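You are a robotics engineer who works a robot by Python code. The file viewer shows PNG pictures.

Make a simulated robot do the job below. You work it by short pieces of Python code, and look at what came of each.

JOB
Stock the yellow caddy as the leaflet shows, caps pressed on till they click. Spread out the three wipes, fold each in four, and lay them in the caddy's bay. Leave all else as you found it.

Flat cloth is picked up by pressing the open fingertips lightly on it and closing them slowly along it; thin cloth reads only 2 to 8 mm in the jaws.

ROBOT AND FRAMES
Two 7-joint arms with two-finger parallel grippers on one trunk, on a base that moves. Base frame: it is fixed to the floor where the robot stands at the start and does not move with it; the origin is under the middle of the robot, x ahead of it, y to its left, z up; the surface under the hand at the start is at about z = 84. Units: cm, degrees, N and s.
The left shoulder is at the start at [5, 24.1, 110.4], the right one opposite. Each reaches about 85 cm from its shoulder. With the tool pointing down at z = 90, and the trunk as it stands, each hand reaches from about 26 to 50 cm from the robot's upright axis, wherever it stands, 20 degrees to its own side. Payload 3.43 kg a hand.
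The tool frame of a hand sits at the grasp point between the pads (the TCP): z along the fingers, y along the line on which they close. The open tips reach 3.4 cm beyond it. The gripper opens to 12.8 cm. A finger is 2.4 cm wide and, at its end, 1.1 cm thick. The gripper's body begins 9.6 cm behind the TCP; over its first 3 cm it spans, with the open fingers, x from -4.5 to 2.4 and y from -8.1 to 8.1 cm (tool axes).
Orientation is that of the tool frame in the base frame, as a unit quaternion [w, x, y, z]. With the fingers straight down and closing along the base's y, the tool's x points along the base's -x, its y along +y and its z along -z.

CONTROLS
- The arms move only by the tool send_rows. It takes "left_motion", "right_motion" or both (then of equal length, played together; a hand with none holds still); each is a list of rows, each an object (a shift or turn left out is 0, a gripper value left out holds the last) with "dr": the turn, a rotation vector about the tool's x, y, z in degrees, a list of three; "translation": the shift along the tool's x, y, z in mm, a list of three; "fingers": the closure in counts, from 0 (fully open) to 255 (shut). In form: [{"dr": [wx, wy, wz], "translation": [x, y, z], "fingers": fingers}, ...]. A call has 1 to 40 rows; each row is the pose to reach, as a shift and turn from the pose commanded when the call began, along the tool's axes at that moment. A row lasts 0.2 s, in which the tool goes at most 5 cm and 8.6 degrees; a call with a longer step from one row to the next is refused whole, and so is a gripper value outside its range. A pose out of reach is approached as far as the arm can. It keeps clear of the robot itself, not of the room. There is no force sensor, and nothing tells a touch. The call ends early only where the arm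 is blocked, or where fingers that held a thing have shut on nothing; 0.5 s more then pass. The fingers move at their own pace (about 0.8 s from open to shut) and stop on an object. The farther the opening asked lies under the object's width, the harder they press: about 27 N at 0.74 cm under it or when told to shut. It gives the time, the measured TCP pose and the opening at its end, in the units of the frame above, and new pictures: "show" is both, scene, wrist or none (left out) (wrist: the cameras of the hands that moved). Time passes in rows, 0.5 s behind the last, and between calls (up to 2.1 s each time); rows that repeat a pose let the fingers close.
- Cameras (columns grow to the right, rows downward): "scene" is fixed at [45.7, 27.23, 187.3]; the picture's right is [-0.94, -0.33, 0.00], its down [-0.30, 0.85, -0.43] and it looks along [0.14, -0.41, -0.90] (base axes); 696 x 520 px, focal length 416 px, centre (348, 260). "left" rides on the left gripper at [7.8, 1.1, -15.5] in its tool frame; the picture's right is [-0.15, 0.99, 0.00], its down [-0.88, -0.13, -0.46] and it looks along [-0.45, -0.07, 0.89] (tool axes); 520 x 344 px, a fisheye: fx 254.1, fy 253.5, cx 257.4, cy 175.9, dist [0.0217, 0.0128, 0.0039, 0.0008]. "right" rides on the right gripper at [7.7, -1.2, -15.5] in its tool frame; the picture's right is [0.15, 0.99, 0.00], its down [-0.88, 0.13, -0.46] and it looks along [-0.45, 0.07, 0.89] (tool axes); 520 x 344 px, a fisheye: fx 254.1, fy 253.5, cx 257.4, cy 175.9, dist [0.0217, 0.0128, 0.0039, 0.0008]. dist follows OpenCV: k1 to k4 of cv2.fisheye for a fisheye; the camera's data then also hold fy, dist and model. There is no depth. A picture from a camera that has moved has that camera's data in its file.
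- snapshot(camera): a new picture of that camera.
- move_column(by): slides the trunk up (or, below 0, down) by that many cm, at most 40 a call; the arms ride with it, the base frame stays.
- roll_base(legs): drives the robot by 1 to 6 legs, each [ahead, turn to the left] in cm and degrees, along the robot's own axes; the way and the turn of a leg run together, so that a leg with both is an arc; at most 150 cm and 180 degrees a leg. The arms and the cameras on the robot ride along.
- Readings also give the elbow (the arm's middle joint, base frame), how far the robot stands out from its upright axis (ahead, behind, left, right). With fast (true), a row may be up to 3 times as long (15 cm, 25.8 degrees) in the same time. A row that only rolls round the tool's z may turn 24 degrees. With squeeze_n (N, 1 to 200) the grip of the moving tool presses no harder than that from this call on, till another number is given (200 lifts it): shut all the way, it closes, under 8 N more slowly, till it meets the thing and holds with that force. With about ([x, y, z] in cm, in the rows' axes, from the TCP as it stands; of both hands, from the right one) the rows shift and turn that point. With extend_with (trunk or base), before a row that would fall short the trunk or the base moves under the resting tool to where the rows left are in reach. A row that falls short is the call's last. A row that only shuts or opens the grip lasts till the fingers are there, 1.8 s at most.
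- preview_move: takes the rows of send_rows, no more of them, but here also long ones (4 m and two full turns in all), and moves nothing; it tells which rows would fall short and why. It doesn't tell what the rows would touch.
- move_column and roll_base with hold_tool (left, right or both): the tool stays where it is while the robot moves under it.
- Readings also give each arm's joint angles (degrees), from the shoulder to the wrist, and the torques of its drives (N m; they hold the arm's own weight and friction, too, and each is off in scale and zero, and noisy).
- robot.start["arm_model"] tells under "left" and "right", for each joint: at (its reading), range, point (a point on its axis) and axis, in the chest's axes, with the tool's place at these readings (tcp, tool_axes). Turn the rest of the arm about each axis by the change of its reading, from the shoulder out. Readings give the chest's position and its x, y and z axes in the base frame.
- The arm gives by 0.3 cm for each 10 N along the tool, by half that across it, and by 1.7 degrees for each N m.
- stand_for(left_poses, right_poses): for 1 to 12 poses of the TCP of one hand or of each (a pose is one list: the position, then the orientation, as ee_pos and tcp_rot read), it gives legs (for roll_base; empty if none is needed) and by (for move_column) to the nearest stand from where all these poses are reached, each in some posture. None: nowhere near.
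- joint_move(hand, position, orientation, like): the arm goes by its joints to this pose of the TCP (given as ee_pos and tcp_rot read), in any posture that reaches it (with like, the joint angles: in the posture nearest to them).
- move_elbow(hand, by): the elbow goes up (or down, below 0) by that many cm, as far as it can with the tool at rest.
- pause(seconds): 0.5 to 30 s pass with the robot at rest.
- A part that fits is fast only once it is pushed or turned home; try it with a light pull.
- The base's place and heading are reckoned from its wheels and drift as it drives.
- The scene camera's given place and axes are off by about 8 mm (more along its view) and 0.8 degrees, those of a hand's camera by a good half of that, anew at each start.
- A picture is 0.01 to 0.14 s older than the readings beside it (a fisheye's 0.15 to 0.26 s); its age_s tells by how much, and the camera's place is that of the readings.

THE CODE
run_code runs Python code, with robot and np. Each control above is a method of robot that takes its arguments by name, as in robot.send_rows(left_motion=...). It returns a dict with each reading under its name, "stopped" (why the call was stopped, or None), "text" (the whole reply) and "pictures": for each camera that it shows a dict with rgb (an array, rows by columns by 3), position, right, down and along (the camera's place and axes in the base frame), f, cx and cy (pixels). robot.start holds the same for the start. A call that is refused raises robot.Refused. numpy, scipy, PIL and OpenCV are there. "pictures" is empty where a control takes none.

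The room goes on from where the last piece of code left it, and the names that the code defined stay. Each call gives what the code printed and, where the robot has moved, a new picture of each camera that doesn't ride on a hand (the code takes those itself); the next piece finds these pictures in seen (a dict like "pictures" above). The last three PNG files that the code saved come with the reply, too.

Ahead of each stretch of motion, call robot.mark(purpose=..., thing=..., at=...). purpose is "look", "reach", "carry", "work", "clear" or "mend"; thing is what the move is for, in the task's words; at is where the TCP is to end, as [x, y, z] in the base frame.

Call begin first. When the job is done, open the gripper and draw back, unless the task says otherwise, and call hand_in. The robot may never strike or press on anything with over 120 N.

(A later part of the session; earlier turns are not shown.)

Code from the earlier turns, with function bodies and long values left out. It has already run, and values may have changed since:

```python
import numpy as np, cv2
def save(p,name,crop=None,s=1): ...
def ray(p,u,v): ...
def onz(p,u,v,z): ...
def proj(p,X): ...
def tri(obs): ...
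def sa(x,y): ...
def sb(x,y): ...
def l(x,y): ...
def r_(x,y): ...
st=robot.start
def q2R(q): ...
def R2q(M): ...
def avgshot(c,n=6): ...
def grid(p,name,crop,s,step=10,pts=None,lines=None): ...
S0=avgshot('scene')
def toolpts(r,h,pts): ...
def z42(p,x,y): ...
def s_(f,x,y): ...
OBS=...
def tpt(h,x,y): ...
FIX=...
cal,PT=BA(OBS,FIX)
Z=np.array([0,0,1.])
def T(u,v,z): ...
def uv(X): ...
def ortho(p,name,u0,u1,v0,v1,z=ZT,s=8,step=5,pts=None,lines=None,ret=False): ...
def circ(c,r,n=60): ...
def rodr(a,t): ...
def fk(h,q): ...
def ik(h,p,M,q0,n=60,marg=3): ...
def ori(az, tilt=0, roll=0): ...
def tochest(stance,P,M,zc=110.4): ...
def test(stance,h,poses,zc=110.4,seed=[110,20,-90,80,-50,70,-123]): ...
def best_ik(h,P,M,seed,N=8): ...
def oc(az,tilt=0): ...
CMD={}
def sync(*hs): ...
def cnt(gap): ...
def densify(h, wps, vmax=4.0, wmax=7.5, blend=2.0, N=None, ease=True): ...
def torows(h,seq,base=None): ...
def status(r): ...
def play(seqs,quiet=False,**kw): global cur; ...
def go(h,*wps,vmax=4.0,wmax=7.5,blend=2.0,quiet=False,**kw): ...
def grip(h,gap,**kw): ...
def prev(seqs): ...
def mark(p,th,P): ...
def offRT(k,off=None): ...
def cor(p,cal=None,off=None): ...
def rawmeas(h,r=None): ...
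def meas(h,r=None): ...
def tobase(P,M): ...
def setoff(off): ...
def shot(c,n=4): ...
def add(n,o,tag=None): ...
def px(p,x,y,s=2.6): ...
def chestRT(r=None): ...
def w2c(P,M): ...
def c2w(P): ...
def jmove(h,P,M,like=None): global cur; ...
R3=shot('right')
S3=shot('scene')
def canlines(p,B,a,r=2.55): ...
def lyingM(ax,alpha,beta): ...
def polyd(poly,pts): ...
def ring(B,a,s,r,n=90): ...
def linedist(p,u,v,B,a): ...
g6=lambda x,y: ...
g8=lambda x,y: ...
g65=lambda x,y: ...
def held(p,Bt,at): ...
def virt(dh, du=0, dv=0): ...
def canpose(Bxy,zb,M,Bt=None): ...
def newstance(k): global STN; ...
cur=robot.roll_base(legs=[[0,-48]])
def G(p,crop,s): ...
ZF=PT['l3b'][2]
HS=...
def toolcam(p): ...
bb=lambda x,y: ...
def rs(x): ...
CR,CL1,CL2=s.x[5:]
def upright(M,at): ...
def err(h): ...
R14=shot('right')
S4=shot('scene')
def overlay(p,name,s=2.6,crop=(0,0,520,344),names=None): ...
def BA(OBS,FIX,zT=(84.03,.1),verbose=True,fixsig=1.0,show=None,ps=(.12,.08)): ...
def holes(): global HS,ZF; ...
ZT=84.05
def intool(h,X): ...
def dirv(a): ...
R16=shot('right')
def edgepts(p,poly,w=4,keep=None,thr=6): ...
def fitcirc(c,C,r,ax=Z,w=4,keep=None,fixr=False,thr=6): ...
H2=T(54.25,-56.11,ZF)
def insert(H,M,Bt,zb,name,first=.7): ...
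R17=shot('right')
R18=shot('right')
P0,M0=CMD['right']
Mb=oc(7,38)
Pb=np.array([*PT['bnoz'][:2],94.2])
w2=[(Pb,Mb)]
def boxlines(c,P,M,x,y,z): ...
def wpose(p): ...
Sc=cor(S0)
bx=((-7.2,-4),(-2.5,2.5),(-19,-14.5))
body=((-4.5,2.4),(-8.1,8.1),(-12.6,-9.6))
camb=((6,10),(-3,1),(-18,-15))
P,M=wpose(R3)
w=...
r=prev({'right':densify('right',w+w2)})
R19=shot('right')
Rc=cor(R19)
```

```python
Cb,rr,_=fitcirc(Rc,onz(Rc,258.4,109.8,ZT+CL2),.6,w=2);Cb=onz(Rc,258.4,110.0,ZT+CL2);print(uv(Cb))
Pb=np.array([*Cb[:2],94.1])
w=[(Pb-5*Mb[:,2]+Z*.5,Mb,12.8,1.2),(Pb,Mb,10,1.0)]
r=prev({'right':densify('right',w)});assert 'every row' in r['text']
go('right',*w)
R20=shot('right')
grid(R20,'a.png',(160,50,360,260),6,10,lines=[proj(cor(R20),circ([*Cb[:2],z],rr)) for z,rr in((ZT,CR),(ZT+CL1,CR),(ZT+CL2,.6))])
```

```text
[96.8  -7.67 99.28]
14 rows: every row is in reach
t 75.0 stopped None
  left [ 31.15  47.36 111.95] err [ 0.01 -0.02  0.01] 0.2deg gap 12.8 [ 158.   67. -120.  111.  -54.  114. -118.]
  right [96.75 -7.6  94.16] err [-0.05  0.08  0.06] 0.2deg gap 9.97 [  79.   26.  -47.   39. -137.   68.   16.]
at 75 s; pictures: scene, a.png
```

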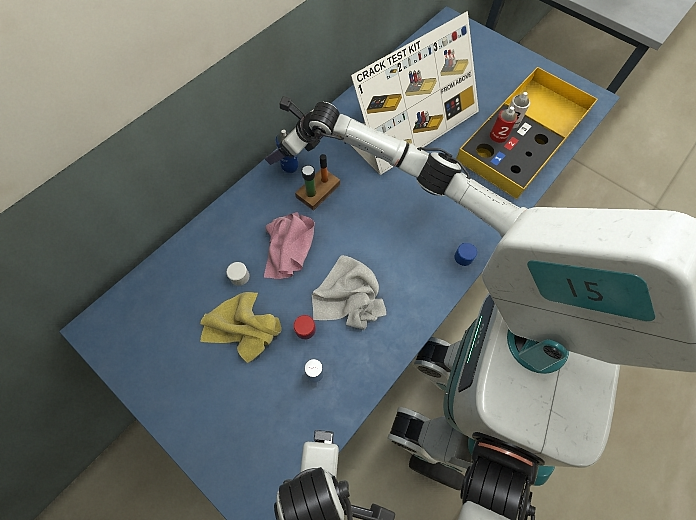

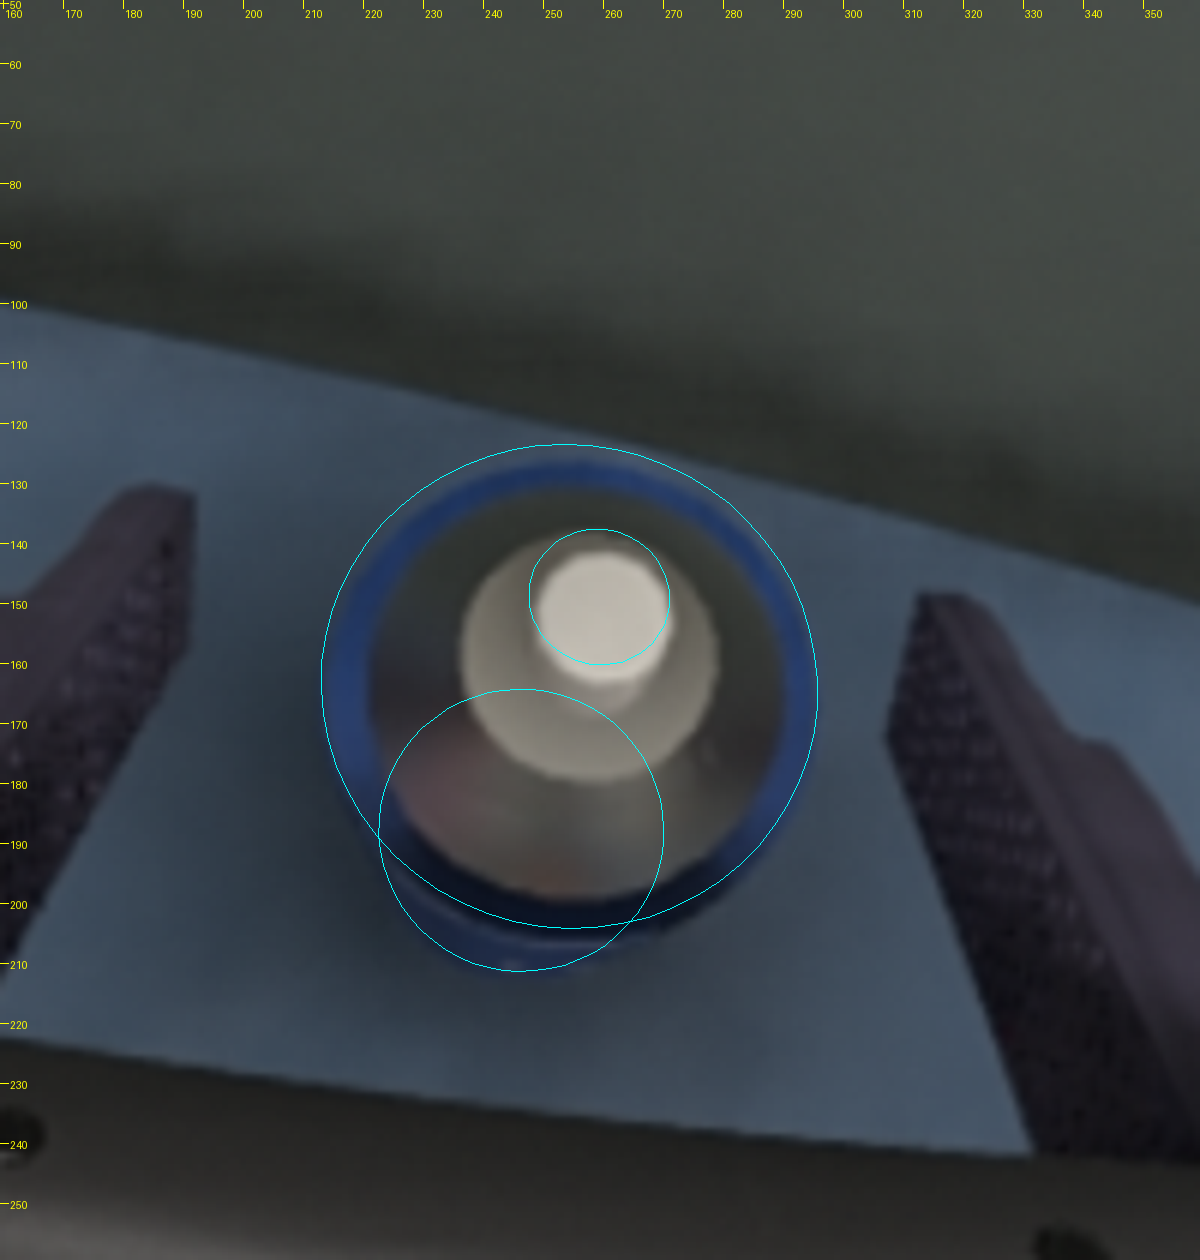

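```python
add('bnoz',(R19,258.4,110.0));add('bnoz',(R20,260.3,152.2));add('wcap',px(R19,71,483));add('yel2',px(R19,85,590))
BA(OBS,FIX,show=['bnoz']);holes()
Cb=onz(cor(R20),260.3,152.2,ZT+CL2)
M1=oc(-68,38)
w=[(T(96,-7.7,98),Mb,None,1.3),(T(92,-8,109),Mb,None,2),(T(85,-9.5,112),Mb,None,2),(T(71,-18,110),oc(-15,38),None,3),(T(55.5,-38,101.5),M1,None,2.5)]
w2=[(HS['h1']+Z*11.6,M1),(HS['h1']+Z*6,M1)]
r=prev({'right':densify('right',w+w2)})
grip('right',0)
BT=intool('right',[*Cb[:2],ZT]);AT=meas('right')[1].T@Z;print(BT,AT)
R21=shot('right')
if 'every row' in r['text']:
    mark('carry','blue can',HS['h1']+Z*6);go('right',*w)
    R22=shot('right');Rc=cor(R22)
    grid(R22,'a.png',(160,40,380,260),6,10,lines=[proj(toolcam(R22),ring(BT,AT,s,rr)) for s,rr in((0,CR),(CL1,CR),(CL2,.6))]+[proj(Rc,circ(HS[n],2.7)) for n in('h1',)])
```

```text
{'scene': array([-0.62,  0.54, -0.13,  1.06, -0.07,  0.46]), 'left': array([-0.52, -0.18, -0.22,  0.41,  0.07,  0.9 ]), 'right': array([-0.47, -0.19,  0.06,  0.53,  0.18, -0.51])} {0: array([0., 0., 0.]), 1: array([-0.02, -0.22,  0.03]), 2: array([-0.03, -0.79, -0.14]), 3: array([-0.01, -0.33, -0.08])} {'T': 84.05, 'cap': 87.61, 'foam': 88.42, 'noz': 99.25, 'rim': 88.98} cost 56.72886311946551
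[[-0.02, -0.08, -0.05, -0.14, 0.02, -0.04], [-0.07, 0.14, -0.18, 0.08, 0.02, 0.02], [0.01, 0.0, -0.02, -0.0, -0.01, 0.01], [-0.07, 0.01, -0.0, -0.0, 0.07, 0.02], [0.01, -0.02, -0.0, -0.03, -0.03, -0.0], [0.04, 0.01, 0.01, 0.01, -0.04, -0.01], [-0.01, -0.0, -0.0, -0.0, 0.01, 0.0], [-0.13, 0.0, 0.06, 0.03, 0.06, 0.06]]
bnoz [96.6  -7.68 99.27] [[0.0, 0.3], [0.0, 0.3], [-0.1, 0.0], [0.6, -0.2], [-0.0, 0.2], [-0.1, -0.1]]
{'h1': array([ 54.24, -48.34]), 'h2': array([ 54.24, -55.91]), 'h3': array([ 54.33, -63.5 ]), 'ht': array([ 43.71, -48.54]), 'hm': array([ 43.79, -56.07]), 'hj': array([ 43.79, -63.52])}
35 rows: right hand would fall short: row 27, 28, 29, 30, 31, 32, 33, 34, 35 (row 27: joint 1, 3, 6 at its end (1 is at the shoulder); short by 1.0 cm and 2.0 degrees; another posture of the arm reaches the last pose; with extend_with the robot looks for a place from which the rows are in reach)
t 76.4 stopped None
  left [ 31.05  47.37 111.94] err [ 0.   -0.01  0.  ] 0.2deg gap 12.8 [ 158.   67. -120.  111.  -54.  114. -118.]
  right [96.67 -7.57 94.17] err [-0.06  0.07  0.07] 0.1deg gap 5.12 [  79.   26.  -47.   39. -137.   68.   16.]
[-6.33  0.14  7.9 ] [ 0.62  0.   -0.79]
at 76 s; pictures: scene
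```

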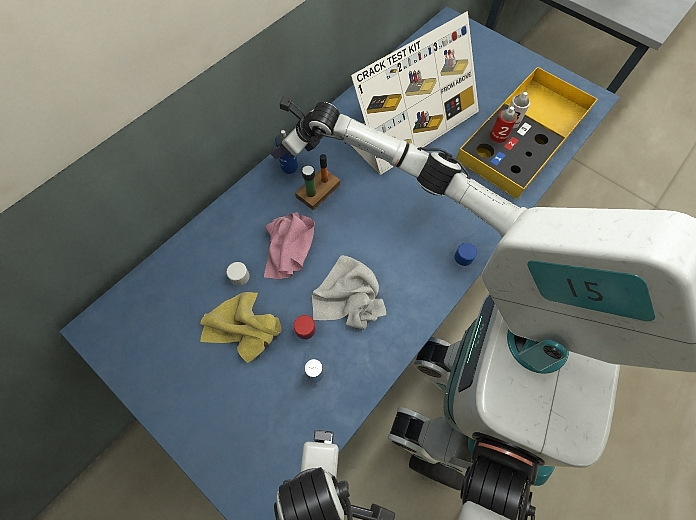

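```python
def okp(seqs,verbose=False):
    n=max(len(s) for s in seqs.values());seqs={h:list(s)+[s[-1]]*(n-len(s)) for h,s in seqs.items()}
    k=int(np.ceil(n/40));idx=list(range(n-1,-1,-k))[::-1]
    t=robot.preview_move(**{h+'_motion':torows(h,[s[i] for i in idx]) for h,s in seqs.items()})['text']
    if verbose or 'every row' not in t: print('  ',n,t[:170].replace('\n',' '))
    return 'every row' in t
good=[]
for m1,a1,t1 in [((72,-14,105),5,38),((74,-12,108),10,45),((70,-14,103),10,38)]:
  for m2,a2,t2 in [((60,-30,100),-10,38),((62,-28,100),-30,38),((58,-26,100),0,38)]:
    for az in (-68,-55):
        M1=oc(az,38)
        w=[(T(96,-7.7,98),Mb,None,1.3),(T(92,-8,108.5),Mb,None,2),(T(85,-9.5,111),Mb,None,2),(T(78,-11,110),Mb,None,2.5),(T(*m1),oc(a1,t1),None,3),(T(*m2),oc(a2,t2),None,3),(T(55.5,-38,100.8),M1,None,2.5)]
        w2=[(HS['h1']+Z*11.6,M1),(HS['h1']+Z*6,M1)]
        if okp({'right':densify('right',w+w2)}): good.append((m1,m2,az,w));print('OK',m1,m2,az)
```

```text
OK (72, -14, 105) (60, -30, 100) -68
OK (72, -14, 105) (60, -30, 100) -55
OK (72, -14, 105) (62, -28, 100) -68
OK (72, -14, 105) (62, -28, 100) -55
OK (72, -14, 105) (58, -26, 100) -68
OK (72, -14, 105) (58, -26, 100) -55
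OK (74, -12, 108) (60, -30, 100) -68
OK (74, -12, 108) (60, -30, 100) -55
OK (74, -12, 108) (62, -28, 100) -68
OK (74, -12, 108) (62, -28, 100) -55
OK (74, -12, 108) (58, -26, 100) -68
OK (74, -12, 108) (58, -26, 100) -55
OK (70, -14, 103) (60, -30, 100) -68
OK (70, -14, 103) (60, -30, 100) -55
OK (70, -14, 103) (62, -28, 100) -68
OK (70, -14, 103) (62, -28, 100) -55
OK (70, -14, 103) (58, -26, 100) -68
OK (70, -14, 103) (58, -26, 100) -55
at 76 s; pictures: scene
```

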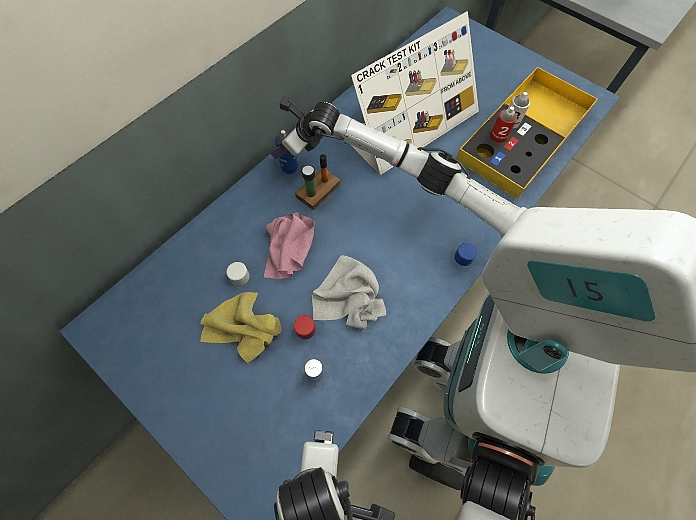

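```python
w=good[2][3];M1=oc(-68,38)
mark('carry','blue can',HS['h1']+Z*6);go('right',*w)
R22=shot('right');Rc=cor(R22)
grid(R22,'a.png',(160,40,380,260),6,10,lines=[proj(toolcam(R22),ring(BT,AT,s,rr)) for s,rr in((0,CR),(CL1,CR),(CL2,.6))]+[proj(Rc,circ(HS[n],2.7)) for n in('h1',)])
overlay(R22,'b.png')
```

```text
t 83.0 stopped None
  left [ 31.04  47.36 111.95] err [-0.   -0.02  0.01] 0.2deg gap 12.8 [ 158.   67. -120.  111.  -54.  114. -118.]
  right [ 55.45 -38.01 100.8 ] err [-0.05 -0.01  0.  ] 0.3deg gap 5.12 [  39.  109.  -27.  131. -105.  106.  111.]
at 83 s; pictures: scene, a.png, b.png
```

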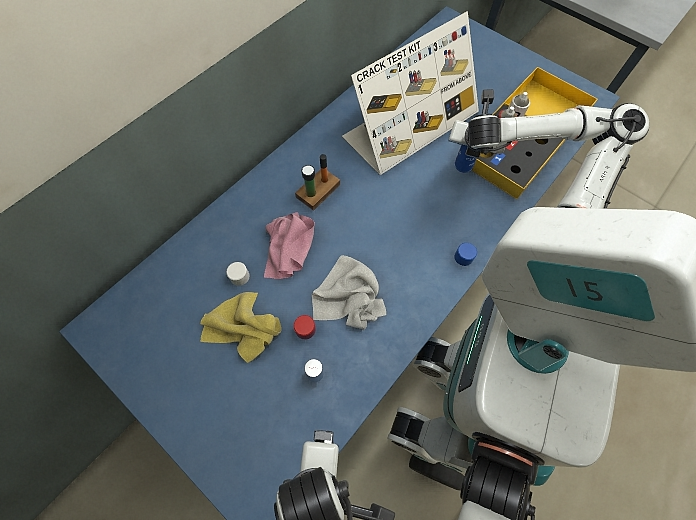

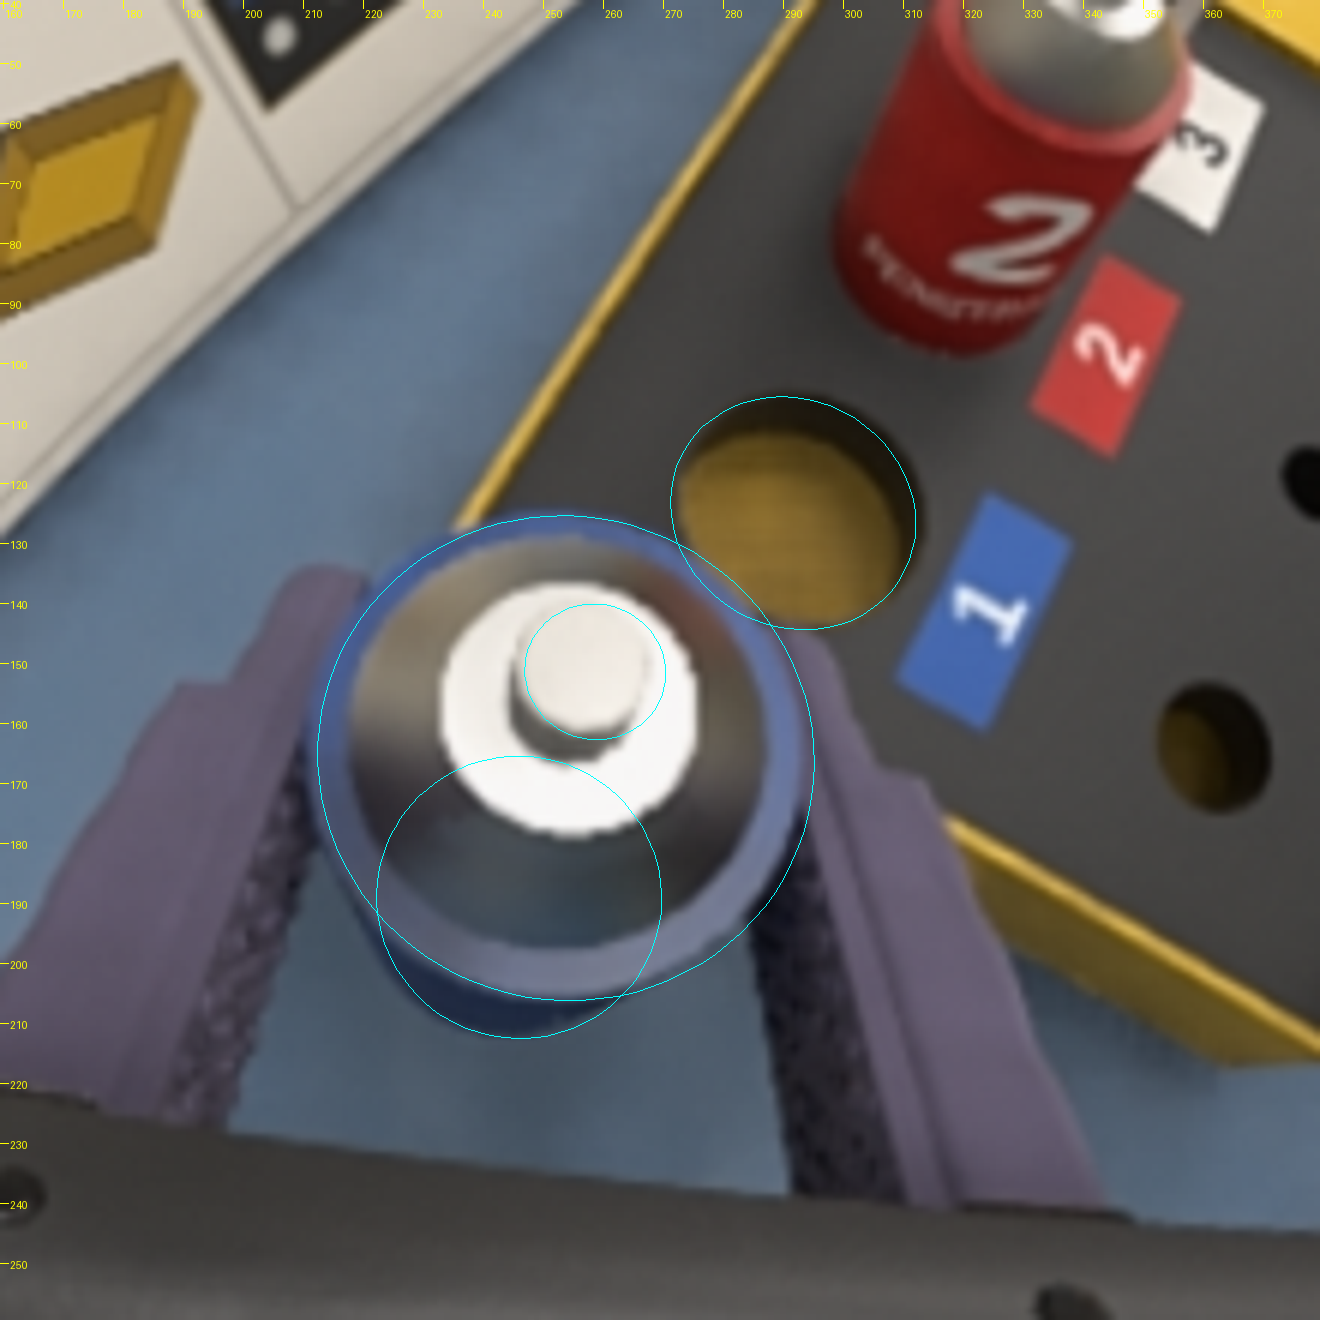

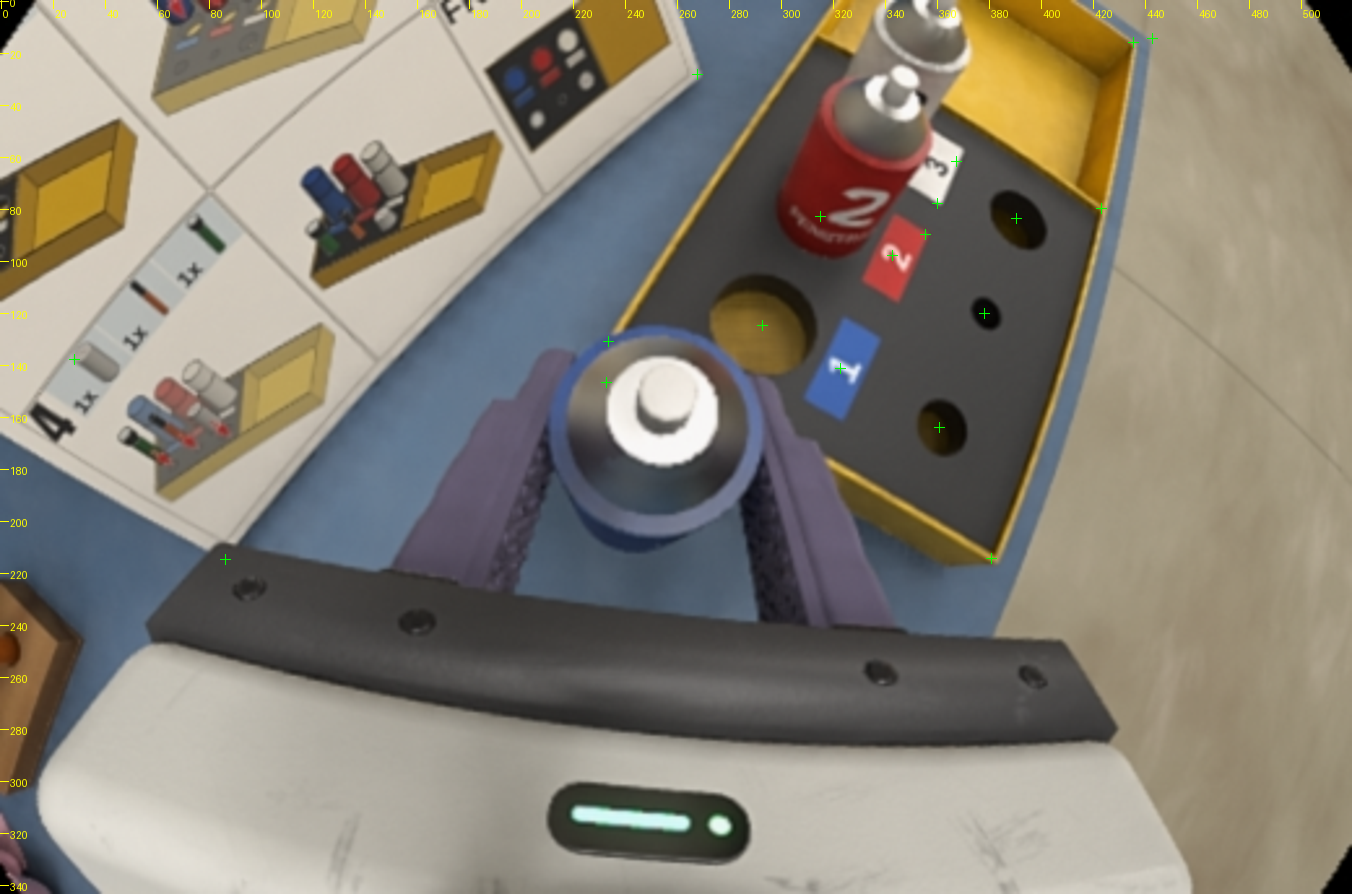

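```python
H1,rr,p1=fitcirc(Rc,HS['h1']+T(-.1,0,0),2.7,w=2.5,keep=lambda u,v:v-125<(u-272)*.85);print('h1',uv(H1),rr,len(p1))
for n,r0 in(('ht',1.5),('hm',.98),('hj',2.1)): f=fitcirc(Rc,HS[n],r0,w=3);print(n,uv(f[0]),f[1]);add(n,(R22,*proj(Rc,f[0])))
add('h1',(R22,*proj(Rc,H1)))
allp=[p1]
for p in (R20,R22):
    tc=toolcam(p);out=[]
    for s,r0,kp,fx in((CL2,.6,lambda u,v:v<158,False),(CL2-1.15,1.2,None,False),(CL1,2.6,None,False),(0,2.6,lambda u,v:v>203 and u<256 and v>205+(u-238)*.1*(u>238) or (u<232 and v>197),True)):
        try:
            C,rr,pp=fitcirc(tc,BT+AT*s+[0,-.08,0],r0,AT,w=2.5,keep=kp,fixr=fx,thr=2.5);print(s,C-AT*s,round(rr,2),len(pp))
            if p is R22: allp.append(pp)
        except Exception as e: print(s,'fail')
grid(R22,'a.png',(190,90,330,230),8,10,pts=np.vstack(allp))
```

```text
h1 [ 54.1  -48.54  88.4 ] 2.6982376455529153 65
ht [ 43.5  -48.56  88.4 ] 1.4734170186373645
hm [ 43.55 -56.1   88.4 ] 0.9510407785555322
hj [ 43.58 -63.61  88.4 ] 2.049032243177133
15.229911590449664 [-6.35  0.13  7.88] 0.57 61
14.079911590449663 [-6.38  0.11  7.86] 1.18 86
12.17779318387173 [-6.33  0.12  7.89] 2.58 89
0 [-6.31  0.07  7.91] 2.6 18
15.229911590449664 [-6.22  0.01  7.99] 0.63 54
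14.079911590449663 [-6.35  0.01  7.88] 1.2 90
12.17779318387173 [-6.31  0.01  7.91] 2.61 89
0 [-6.33 -0.09  7.9 ] 2.6 24
at 83 s; pictures: a.png
```

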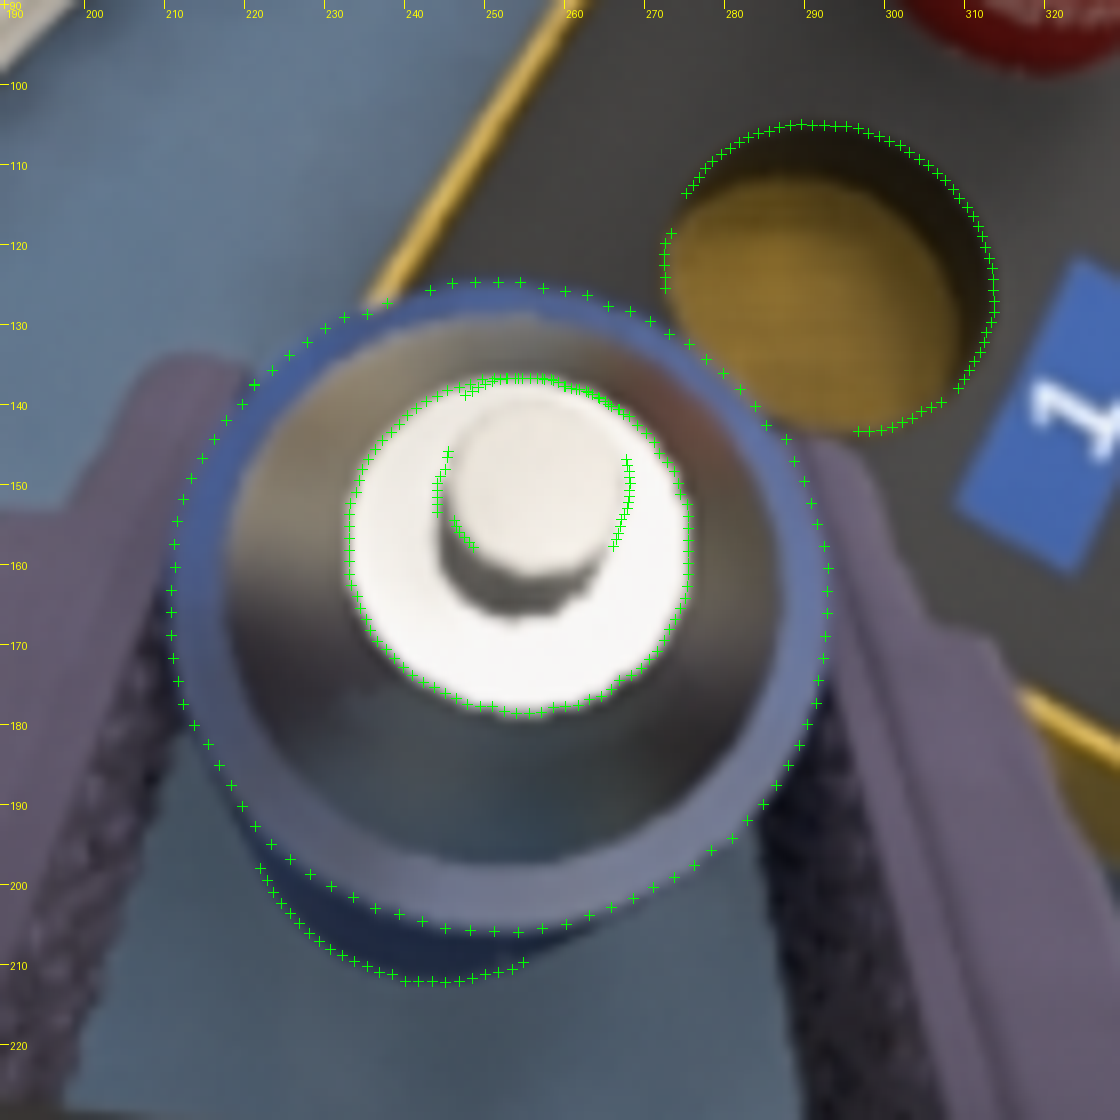

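```python
BT=np.array([-6.32,-.04,7.9])
def insert(H,M,Bt,zb,name,first=.7,via=[]):
    w=via+[(canpose(H,ZF+1.7,M,Bt),M,None,1.2),(canpose(H,ZF-first,M,Bt),M,None,.5)]
    assert okp({'right':densify('right',w+[(canpose(H,zb,M,Bt),M)])})
    mark('work',name,canpose(H,zb,M,Bt))
    go('right',*w,quiet=True);e=err('right');print('in?',uv(e),cur['right_joint torques'])
    if abs(e[2])<.13 and np.linalg.norm(e)<.25:
        go('right',(canpose(H,zb,M,Bt),M,None,.9));return True
    return False
ok=insert(H1,M1,BT,84.6,'blue can',via=[(canpose(H1-2*dirv(-90),ZF+2.4,M1,BT),M1,None,2)])
R23=shot('right');grid(R23,'a.png',(160,50,360,260),6,10,lines=[proj(toolcam(R23),ring(BT,AT,s,rr)) for s,rr in((CL1,CR),(CL2,.6))])
```

```text
in? [-0.03 -0.02 -0.05] [1.27, 7.77, 6.4, -2.47, -1.04, 0.12, -0.06]
t 87.4 stopped None
  left [ 31.06  47.37 111.94] err [ 0.02 -0.01  0.  ] 0.2deg gap 12.8 [ 158.   67. -120.  111.  -54.  114. -118.]
  right [ 54.11 -48.66  94.76] err [-0.    0.    0.04] 0.3deg gap 5.12 [  47.  124.  -58.  126. -113.   77.  102.]
at 87 s; pictures: scene, a.png
```

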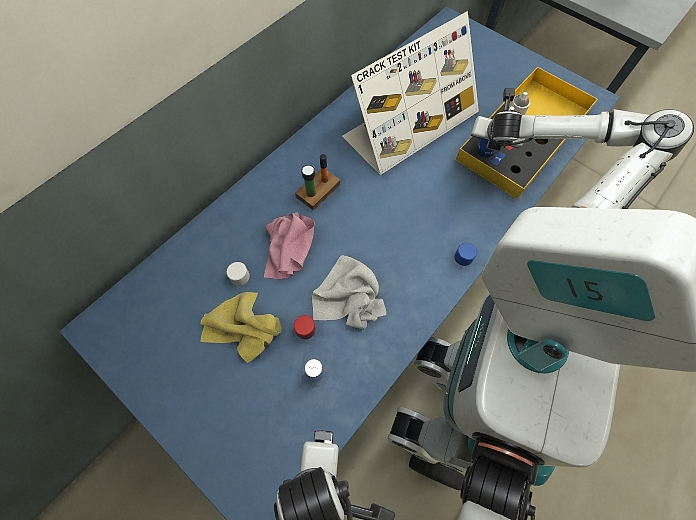

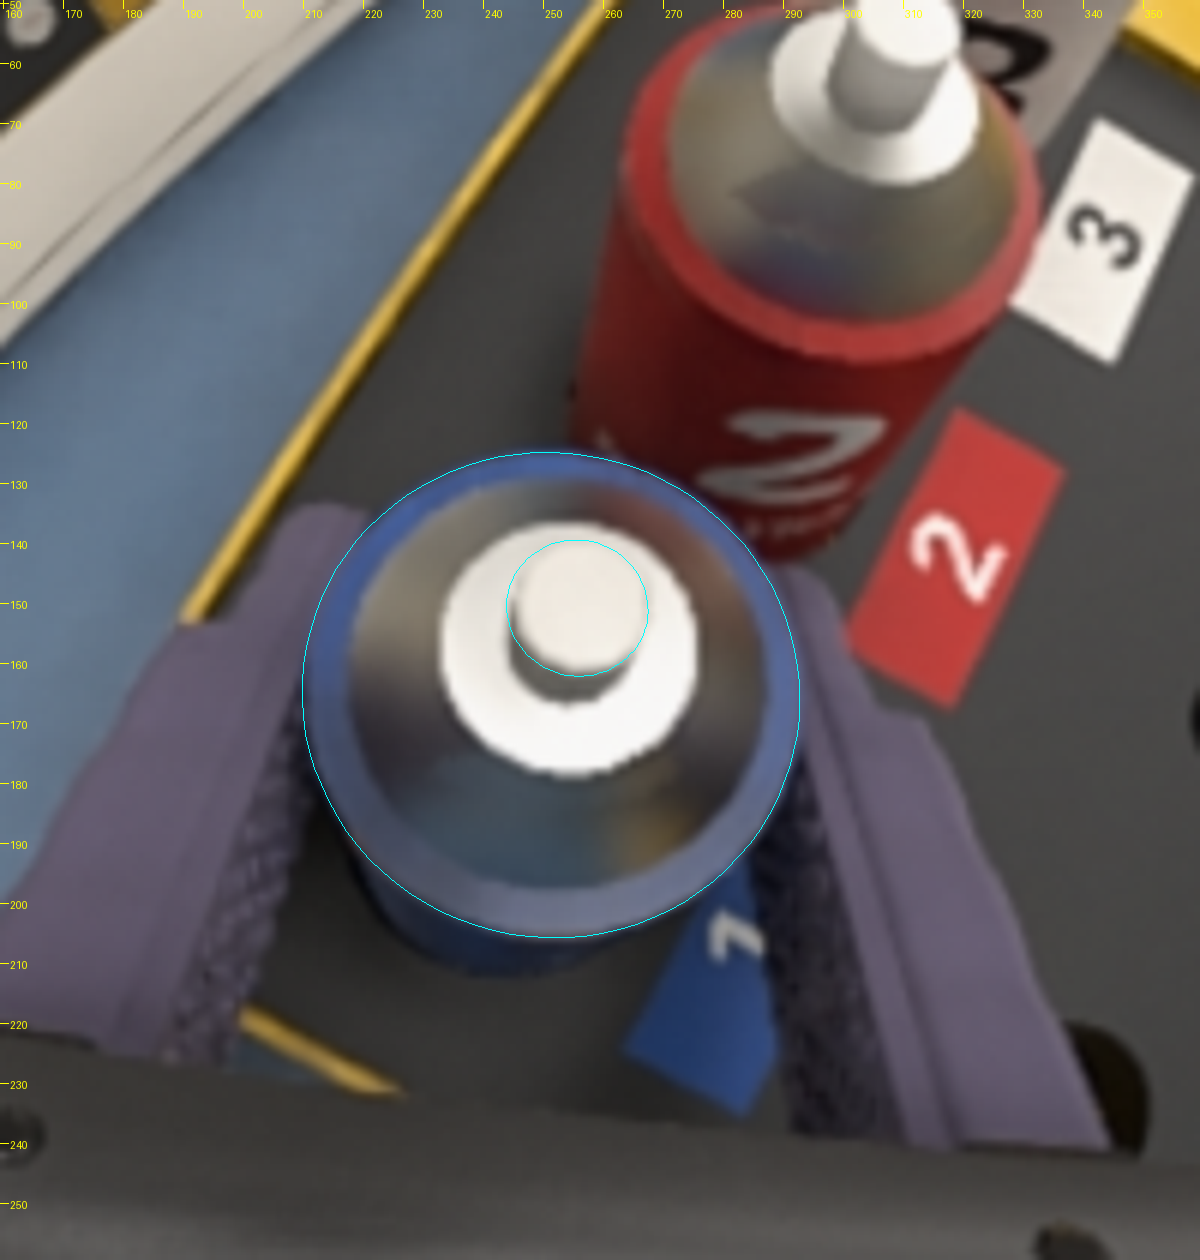

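```python
mark('clear','blue can',CMD['right'][0]+Z*8)
grip('right',7,quiet=True)
R24=shot('right')
def cappose(C,M,zt=84.55,d=2.2):
    # TCP for a cap whose axis is at C: lowest finger corner at zt, axis through the pad d beyond the TCP
    z=zt-3.4*M[2,2]+1.2*abs(M[2,0]);P=np.array([C[0],C[1],z]);P[:2]-=d*M[:2,2];return P
P0,M0=CMD['right'];Mc=oc(25,35);Pc=cappose(PT['wcap'],Mc);print(uv(Pc))
good=[]
for m1,a1,t1 in [((58,-28,103),-20,38),((60,-30,102),-10,38),((62,-28,104),-30,38)]:
  for m2,a2,t2 in [((68,0,101),15,38),((70,-5,102),10,38)]:
    w=[(P0-9*M0[:,2],M0,None,2),(T(*m1),oc(a1,t1),None,3),(T(*m2),oc(a2,t2),9,3.5),(Pc-8*Mc[:,2]+Z,Mc,9,2.5)]
    if okp({'right':densify('right',w+[(Pc,Mc)])}): good.append(w);print('OK',m1,m2)
mark('reach','white cap',Pc);go('right',*good[0])
R25=shot('right');Rc=cor(R25)
C,rr,pp=fitcirc(Rc,PT['wcap'],2.6);print(uv(C),rr,uv(PT['wcap']))
grid(R25,'a.png',(140,50,380,260),5,10,pts=pp)
```

```text
[80.08 26.52 88.02]
OK (58, -28, 103) (68, 0, 101)
OK (58, -28, 103) (70, -5, 102)
OK (60, -30, 102) (68, 0, 101)
OK (60, -30, 102) (70, -5, 102)
   34 right hand would fall short: row 25, 26, 27, 28, 29, 30, 31, 32, 33, 34 (row 25: joint 1, 2 at its end (1 is at the shoulder); short by 0.7 cm and 0.0 degrees; another po
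   34 right hand would fall short: row 25, 26, 27, 28, 29, 30, 31, 32, 33, 34 (row 25: joint 1, 2 at its end (1 is at the shoulder); short by 0.7 cm and 0.0 degrees; another po
t 95.3 stopped None
  left [ 31.05  47.36 111.95] err [ 0.01 -0.02  0.01] 0.1deg gap 12.8 [ 158.   67. -120.  111.  -54.  114. -118.]
  right [75.81 24.63 95.68] err [-0.11  0.05  0.1 ] 0.1deg gap 8.93 [  82.    6.  -66.   66. -133.   83.   46.]
[81.18 27.27 87.62] 2.5891763221608968 [81.22 27.05 87.62]
at 95 s; pictures: scene, a.png
```

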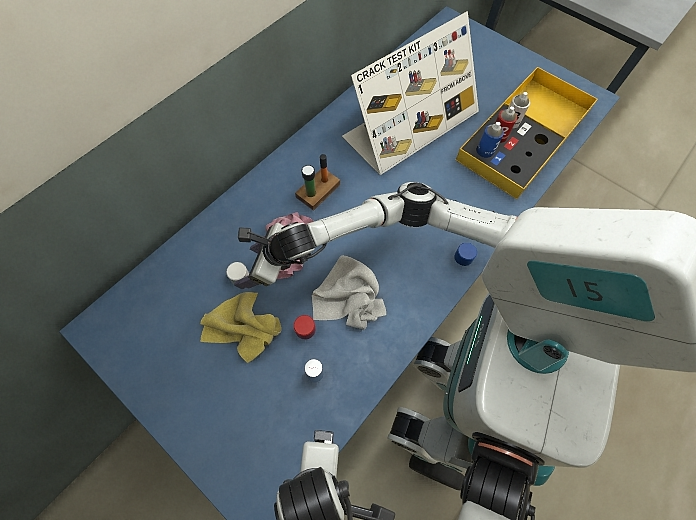

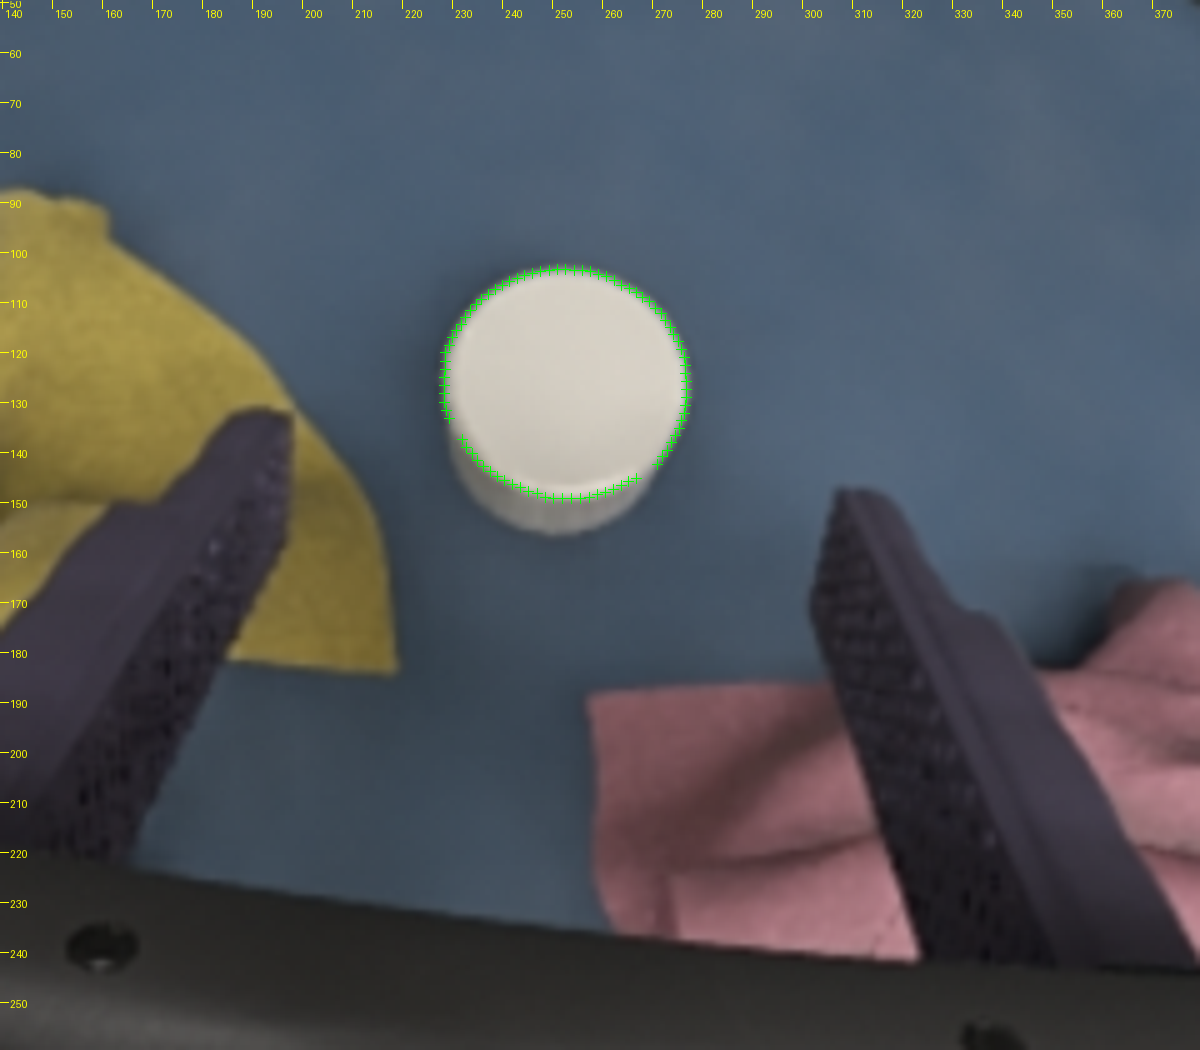

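```python
Pc=cappose(C,Mc);ZC=87.61
go('right',(Pc-3.5*Mc[:,2],Mc,8.5,1.3),(Pc,Mc,7.5,1.0),quiet=True)
grip('right',0)
def capinhand(C):
    global CT,AT
    p=shot('right');AT=meas('right')[1].T@Z;c0=intool('right',[C[0],C[1],ZC])
    CT,rr,pp=fitcirc(toolcam(p),c0,2.6,AT,w=3);print('cap top in tool',CT,'expected',c0,'r',rr,len(pp));return p,pp
R26,pp=capinhand(C);grid(R26,'a.png',(160,80,360,260),6,10,pts=pp)
def canTop(p,C0,z=None):
    c=cor(p);z=z or 84.5;out=[]
    for s,r0 in((CL2-1.15,1.19),(CL1,2.6)):
        try:
            C,rr,pp=fitcirc(c,[C0[0],C0[1],z+s],r0,w=4);out.append((C,rr,pp));print(' ',round(s,1),uv(C),round(rr,2),len(pp))
        except Exception as e: print('fail')
    return out
for p in (R16,R17,R18): canTop(p,HS['h3'])
canTop(R24,H1);canTop(R18,H2);canTop(R24,H2);
```

```text
t 98.8 stopped None
  left [ 31.05  47.36 111.94] err [ 0.01 -0.02  0.  ] 0.2deg gap 12.8 [ 158.   67. -120.  111.  -54.  114. -118.]
  right [79.96 26.71 88.08] err [-0.08 -0.02  0.06] 0.2deg gap 4.48 [  78.   -1.  -69.   46. -135.   69.   40.]
cap top in tool [ 0.79 -0.11  1.13] expected [0.84 0.01 1.16] r 2.4992098038601416 48
  14.1 [ 54.24 -63.57  98.58] 1.2 90
  12.2 [ 54.33 -63.52  96.68] 2.51 51
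  14.1 [ 54.38 -63.23  98.58] 1.19 90
  12.2 [ 54.35 -63.27  96.68] 2.61 87
  14.1 [ 54.35 -63.22  98.58] 1.2 90
  12.2 [ 54.32 -63.26  96.68] 2.63 85
  14.1 [ 54.08 -48.48  98.58] 1.21 90
  12.2 [ 54.1  -48.52  96.68] 2.64 90
  14.1 [ 54.21 -55.87  98.58] 1.18 79
  12.2 [ 54.21 -55.87  96.68] 2.64 54
  14.1 [ 54.22 -55.94  98.58] 1.21 74
  12.2 [ 54.25 -56.07  96.68] 2.63 72
at 99 s; pictures: scene, a.png
```

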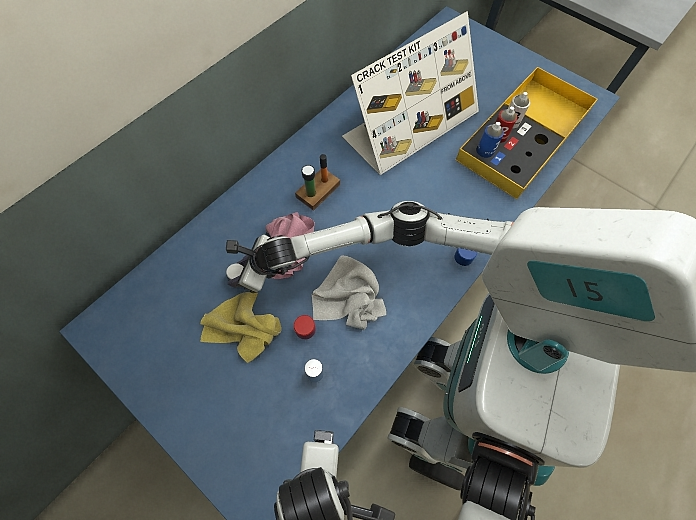

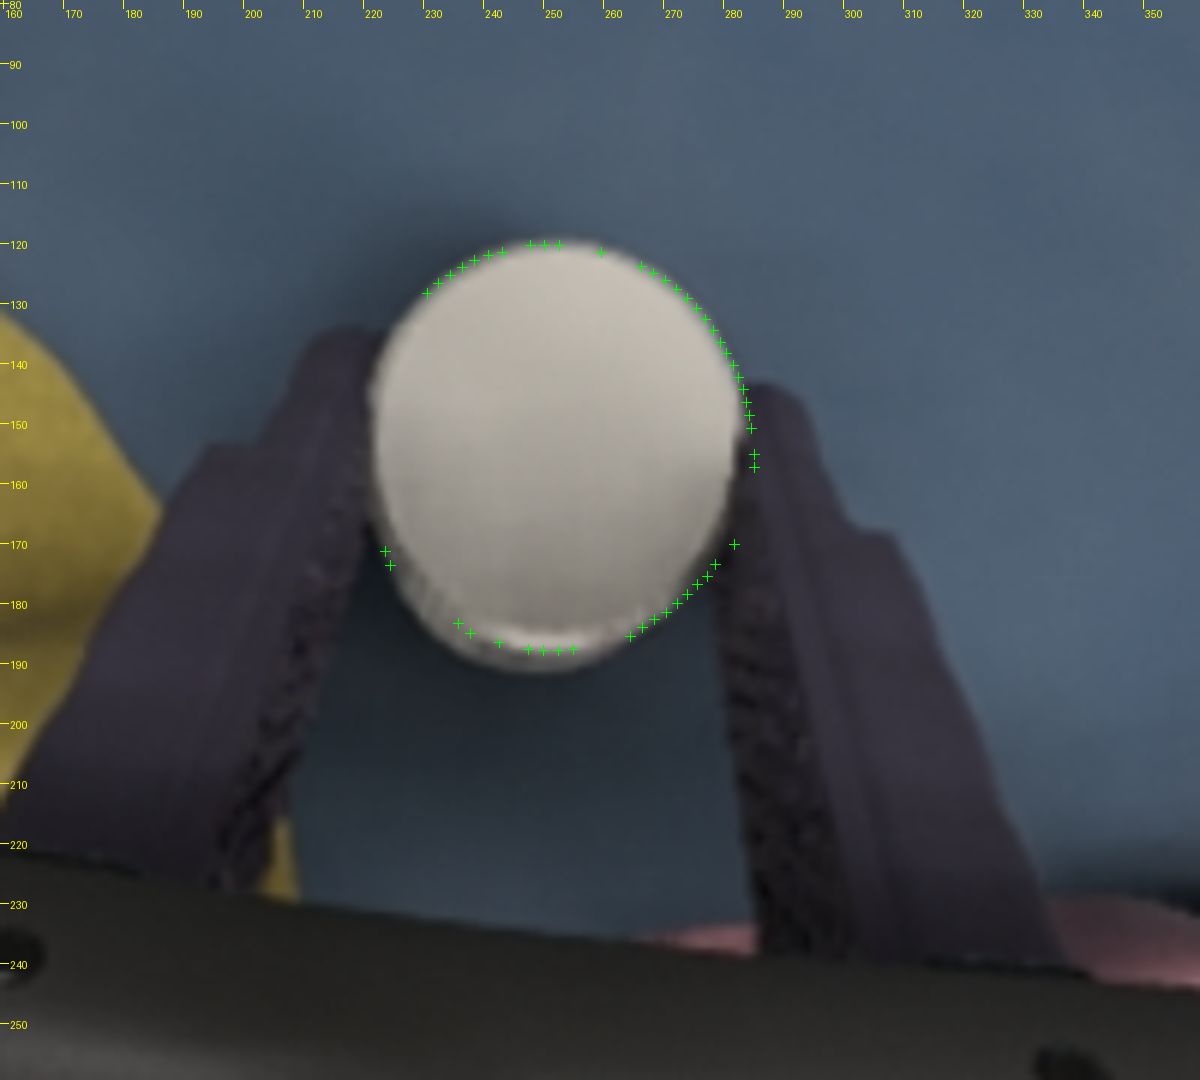

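```python
mark('mend','white cap',CMD['right'][0])
grip('right',0,squeeze_n=6)
R27,pp=capinhand(C);grid(R27,'a.png',(160,80,360,260),6,10,pts=pp)
```

```text
t 100.5 stopped None
  left [ 31.04  47.36 111.95] err [-0.   -0.02  0.01] 0.2deg gap 12.8 [ 158.   67. -120.  111.  -54.  114. -118.]
  right [79.83 26.84 88.08] err [-0.21  0.1   0.06] 0.2deg gap 4.82 [  78.   -2.  -69.   46. -135.   69.   40.]
cap top in tool [ 0.85 -0.01  1.17] expected [0.89 0.18 1.19] r 2.4564544030960436 52
at 100 s; pictures: scene, a.png
```

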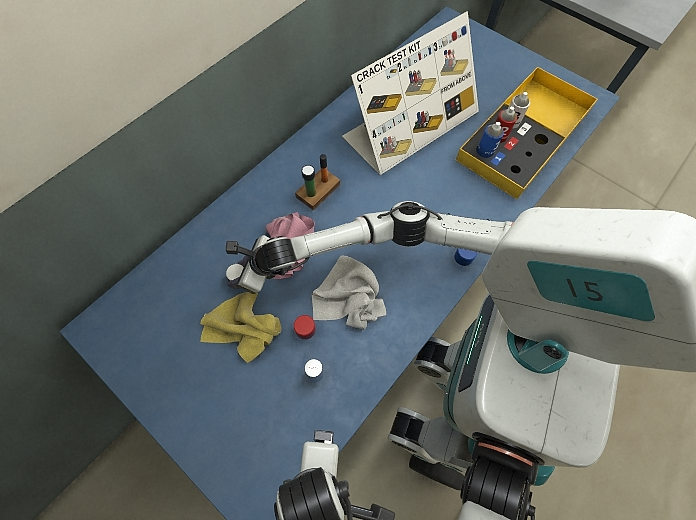

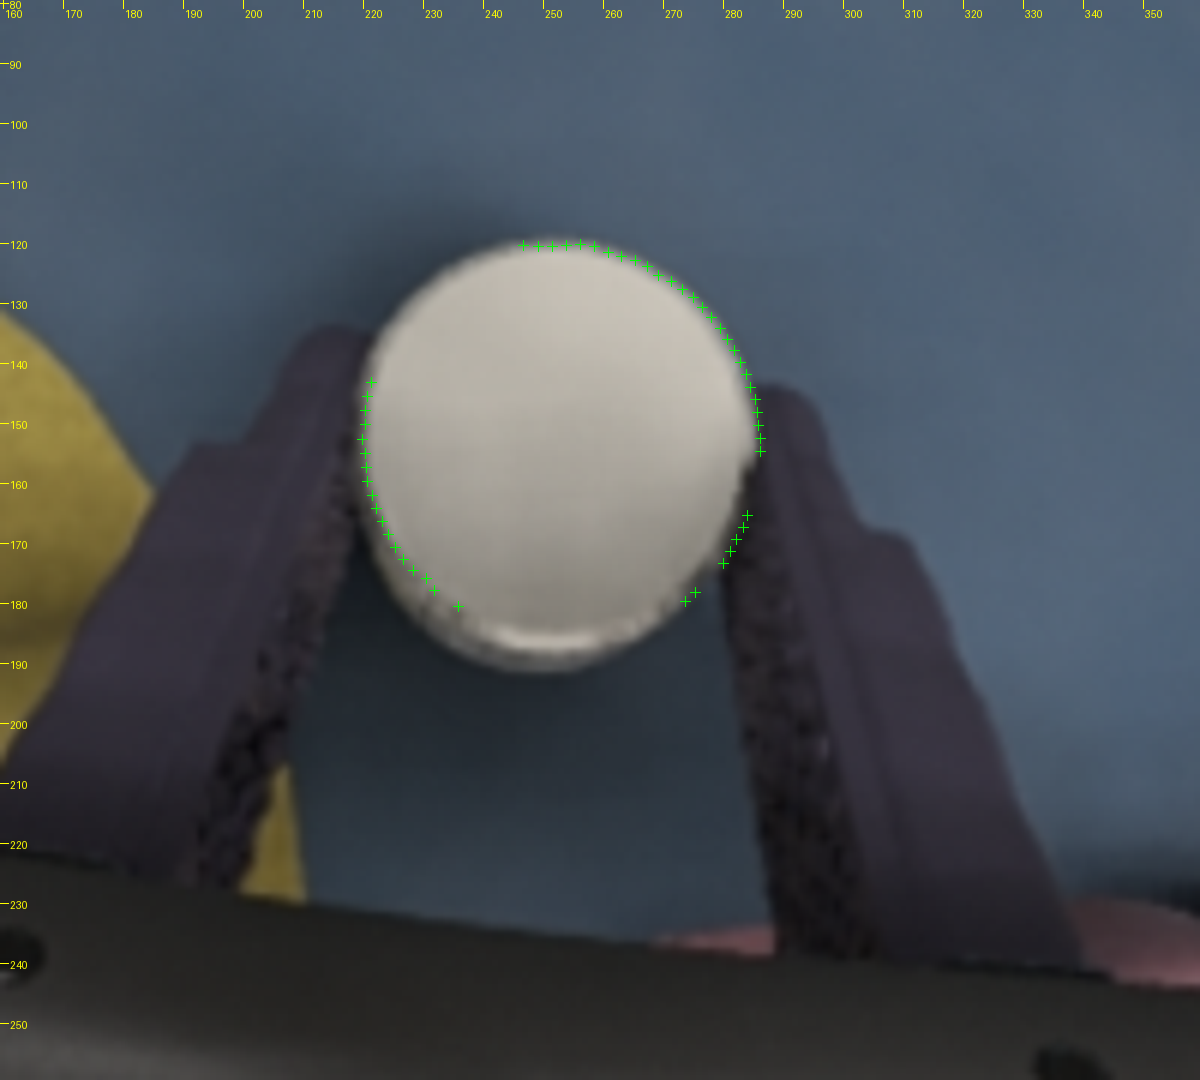

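```python
ZS=84.5+CL1   # can shoulder in the caddy
HC=ZC-ZT
def captcp(C,zb,M): return np.array([C[0],C[1],zb+HC])-M@CT
C3=T(54.35,-63.25,0);M3=oc(-62,35);P0,M0=CMD['right']
good=[]
for m1,a1 in [((62,-26,104),-10),((60,-28,102),-10),((64,-24,102),0)]:
    w=[(P0+T(-1.5,-.7,6),M0,None,1.8),(T(70,2,101),oc(15,36),None,3.5),(T(*m1),oc(a1,36),None,3.5),(T(54,-43,107),oc(-45,35),None,3),(captcp(C3-7.5*dirv(-62),101.5,M3),M3,None,2)]
    if okp({'right':densify('right',w+[(captcp(C3,101,M3),M3),(captcp(C3,ZS-.5,M3),M3)])}): good.append(w);print('OK',m1)
mark('carry','white cap',captcp(C3,ZS,M3));go('right',*good[0])
R28=shot('right');o=canTop(R28,C3)
C2_,rr,pp=fitcirc(toolcam(R28),CT,2.5,AT,w=3);print(C2_,rr)
grid(R28,'a.png',(160,10,380,230),6,10,pts=np.vstack([pp]+[x[2] for x in o]))
```

```text
OK (62, -26, 104)
OK (60, -28, 102)
OK (64, -24, 102)
t 108.3 stopped None
  left [ 31.05  47.36 111.94] err [ 0.01 -0.02  0.  ] 0.2deg gap 12.8 [ 158.   67. -120.  111.  -54.  114. -118.]
  right [ 50.21 -55.39 105.52] err [ 0.02  0.03 -0.01] 0.3deg gap 4.82 [  74.  129.  -56.  114. -104.   91.   65.]
  14.1 [ 54.53 -63.34  98.58] 1.2 85
  12.2 [ 54.45 -63.15  96.68] 2.6 30
[ 0.87 -0.03  1.18] 2.455605763049607
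at 108 s; pictures: scene, a.png
```

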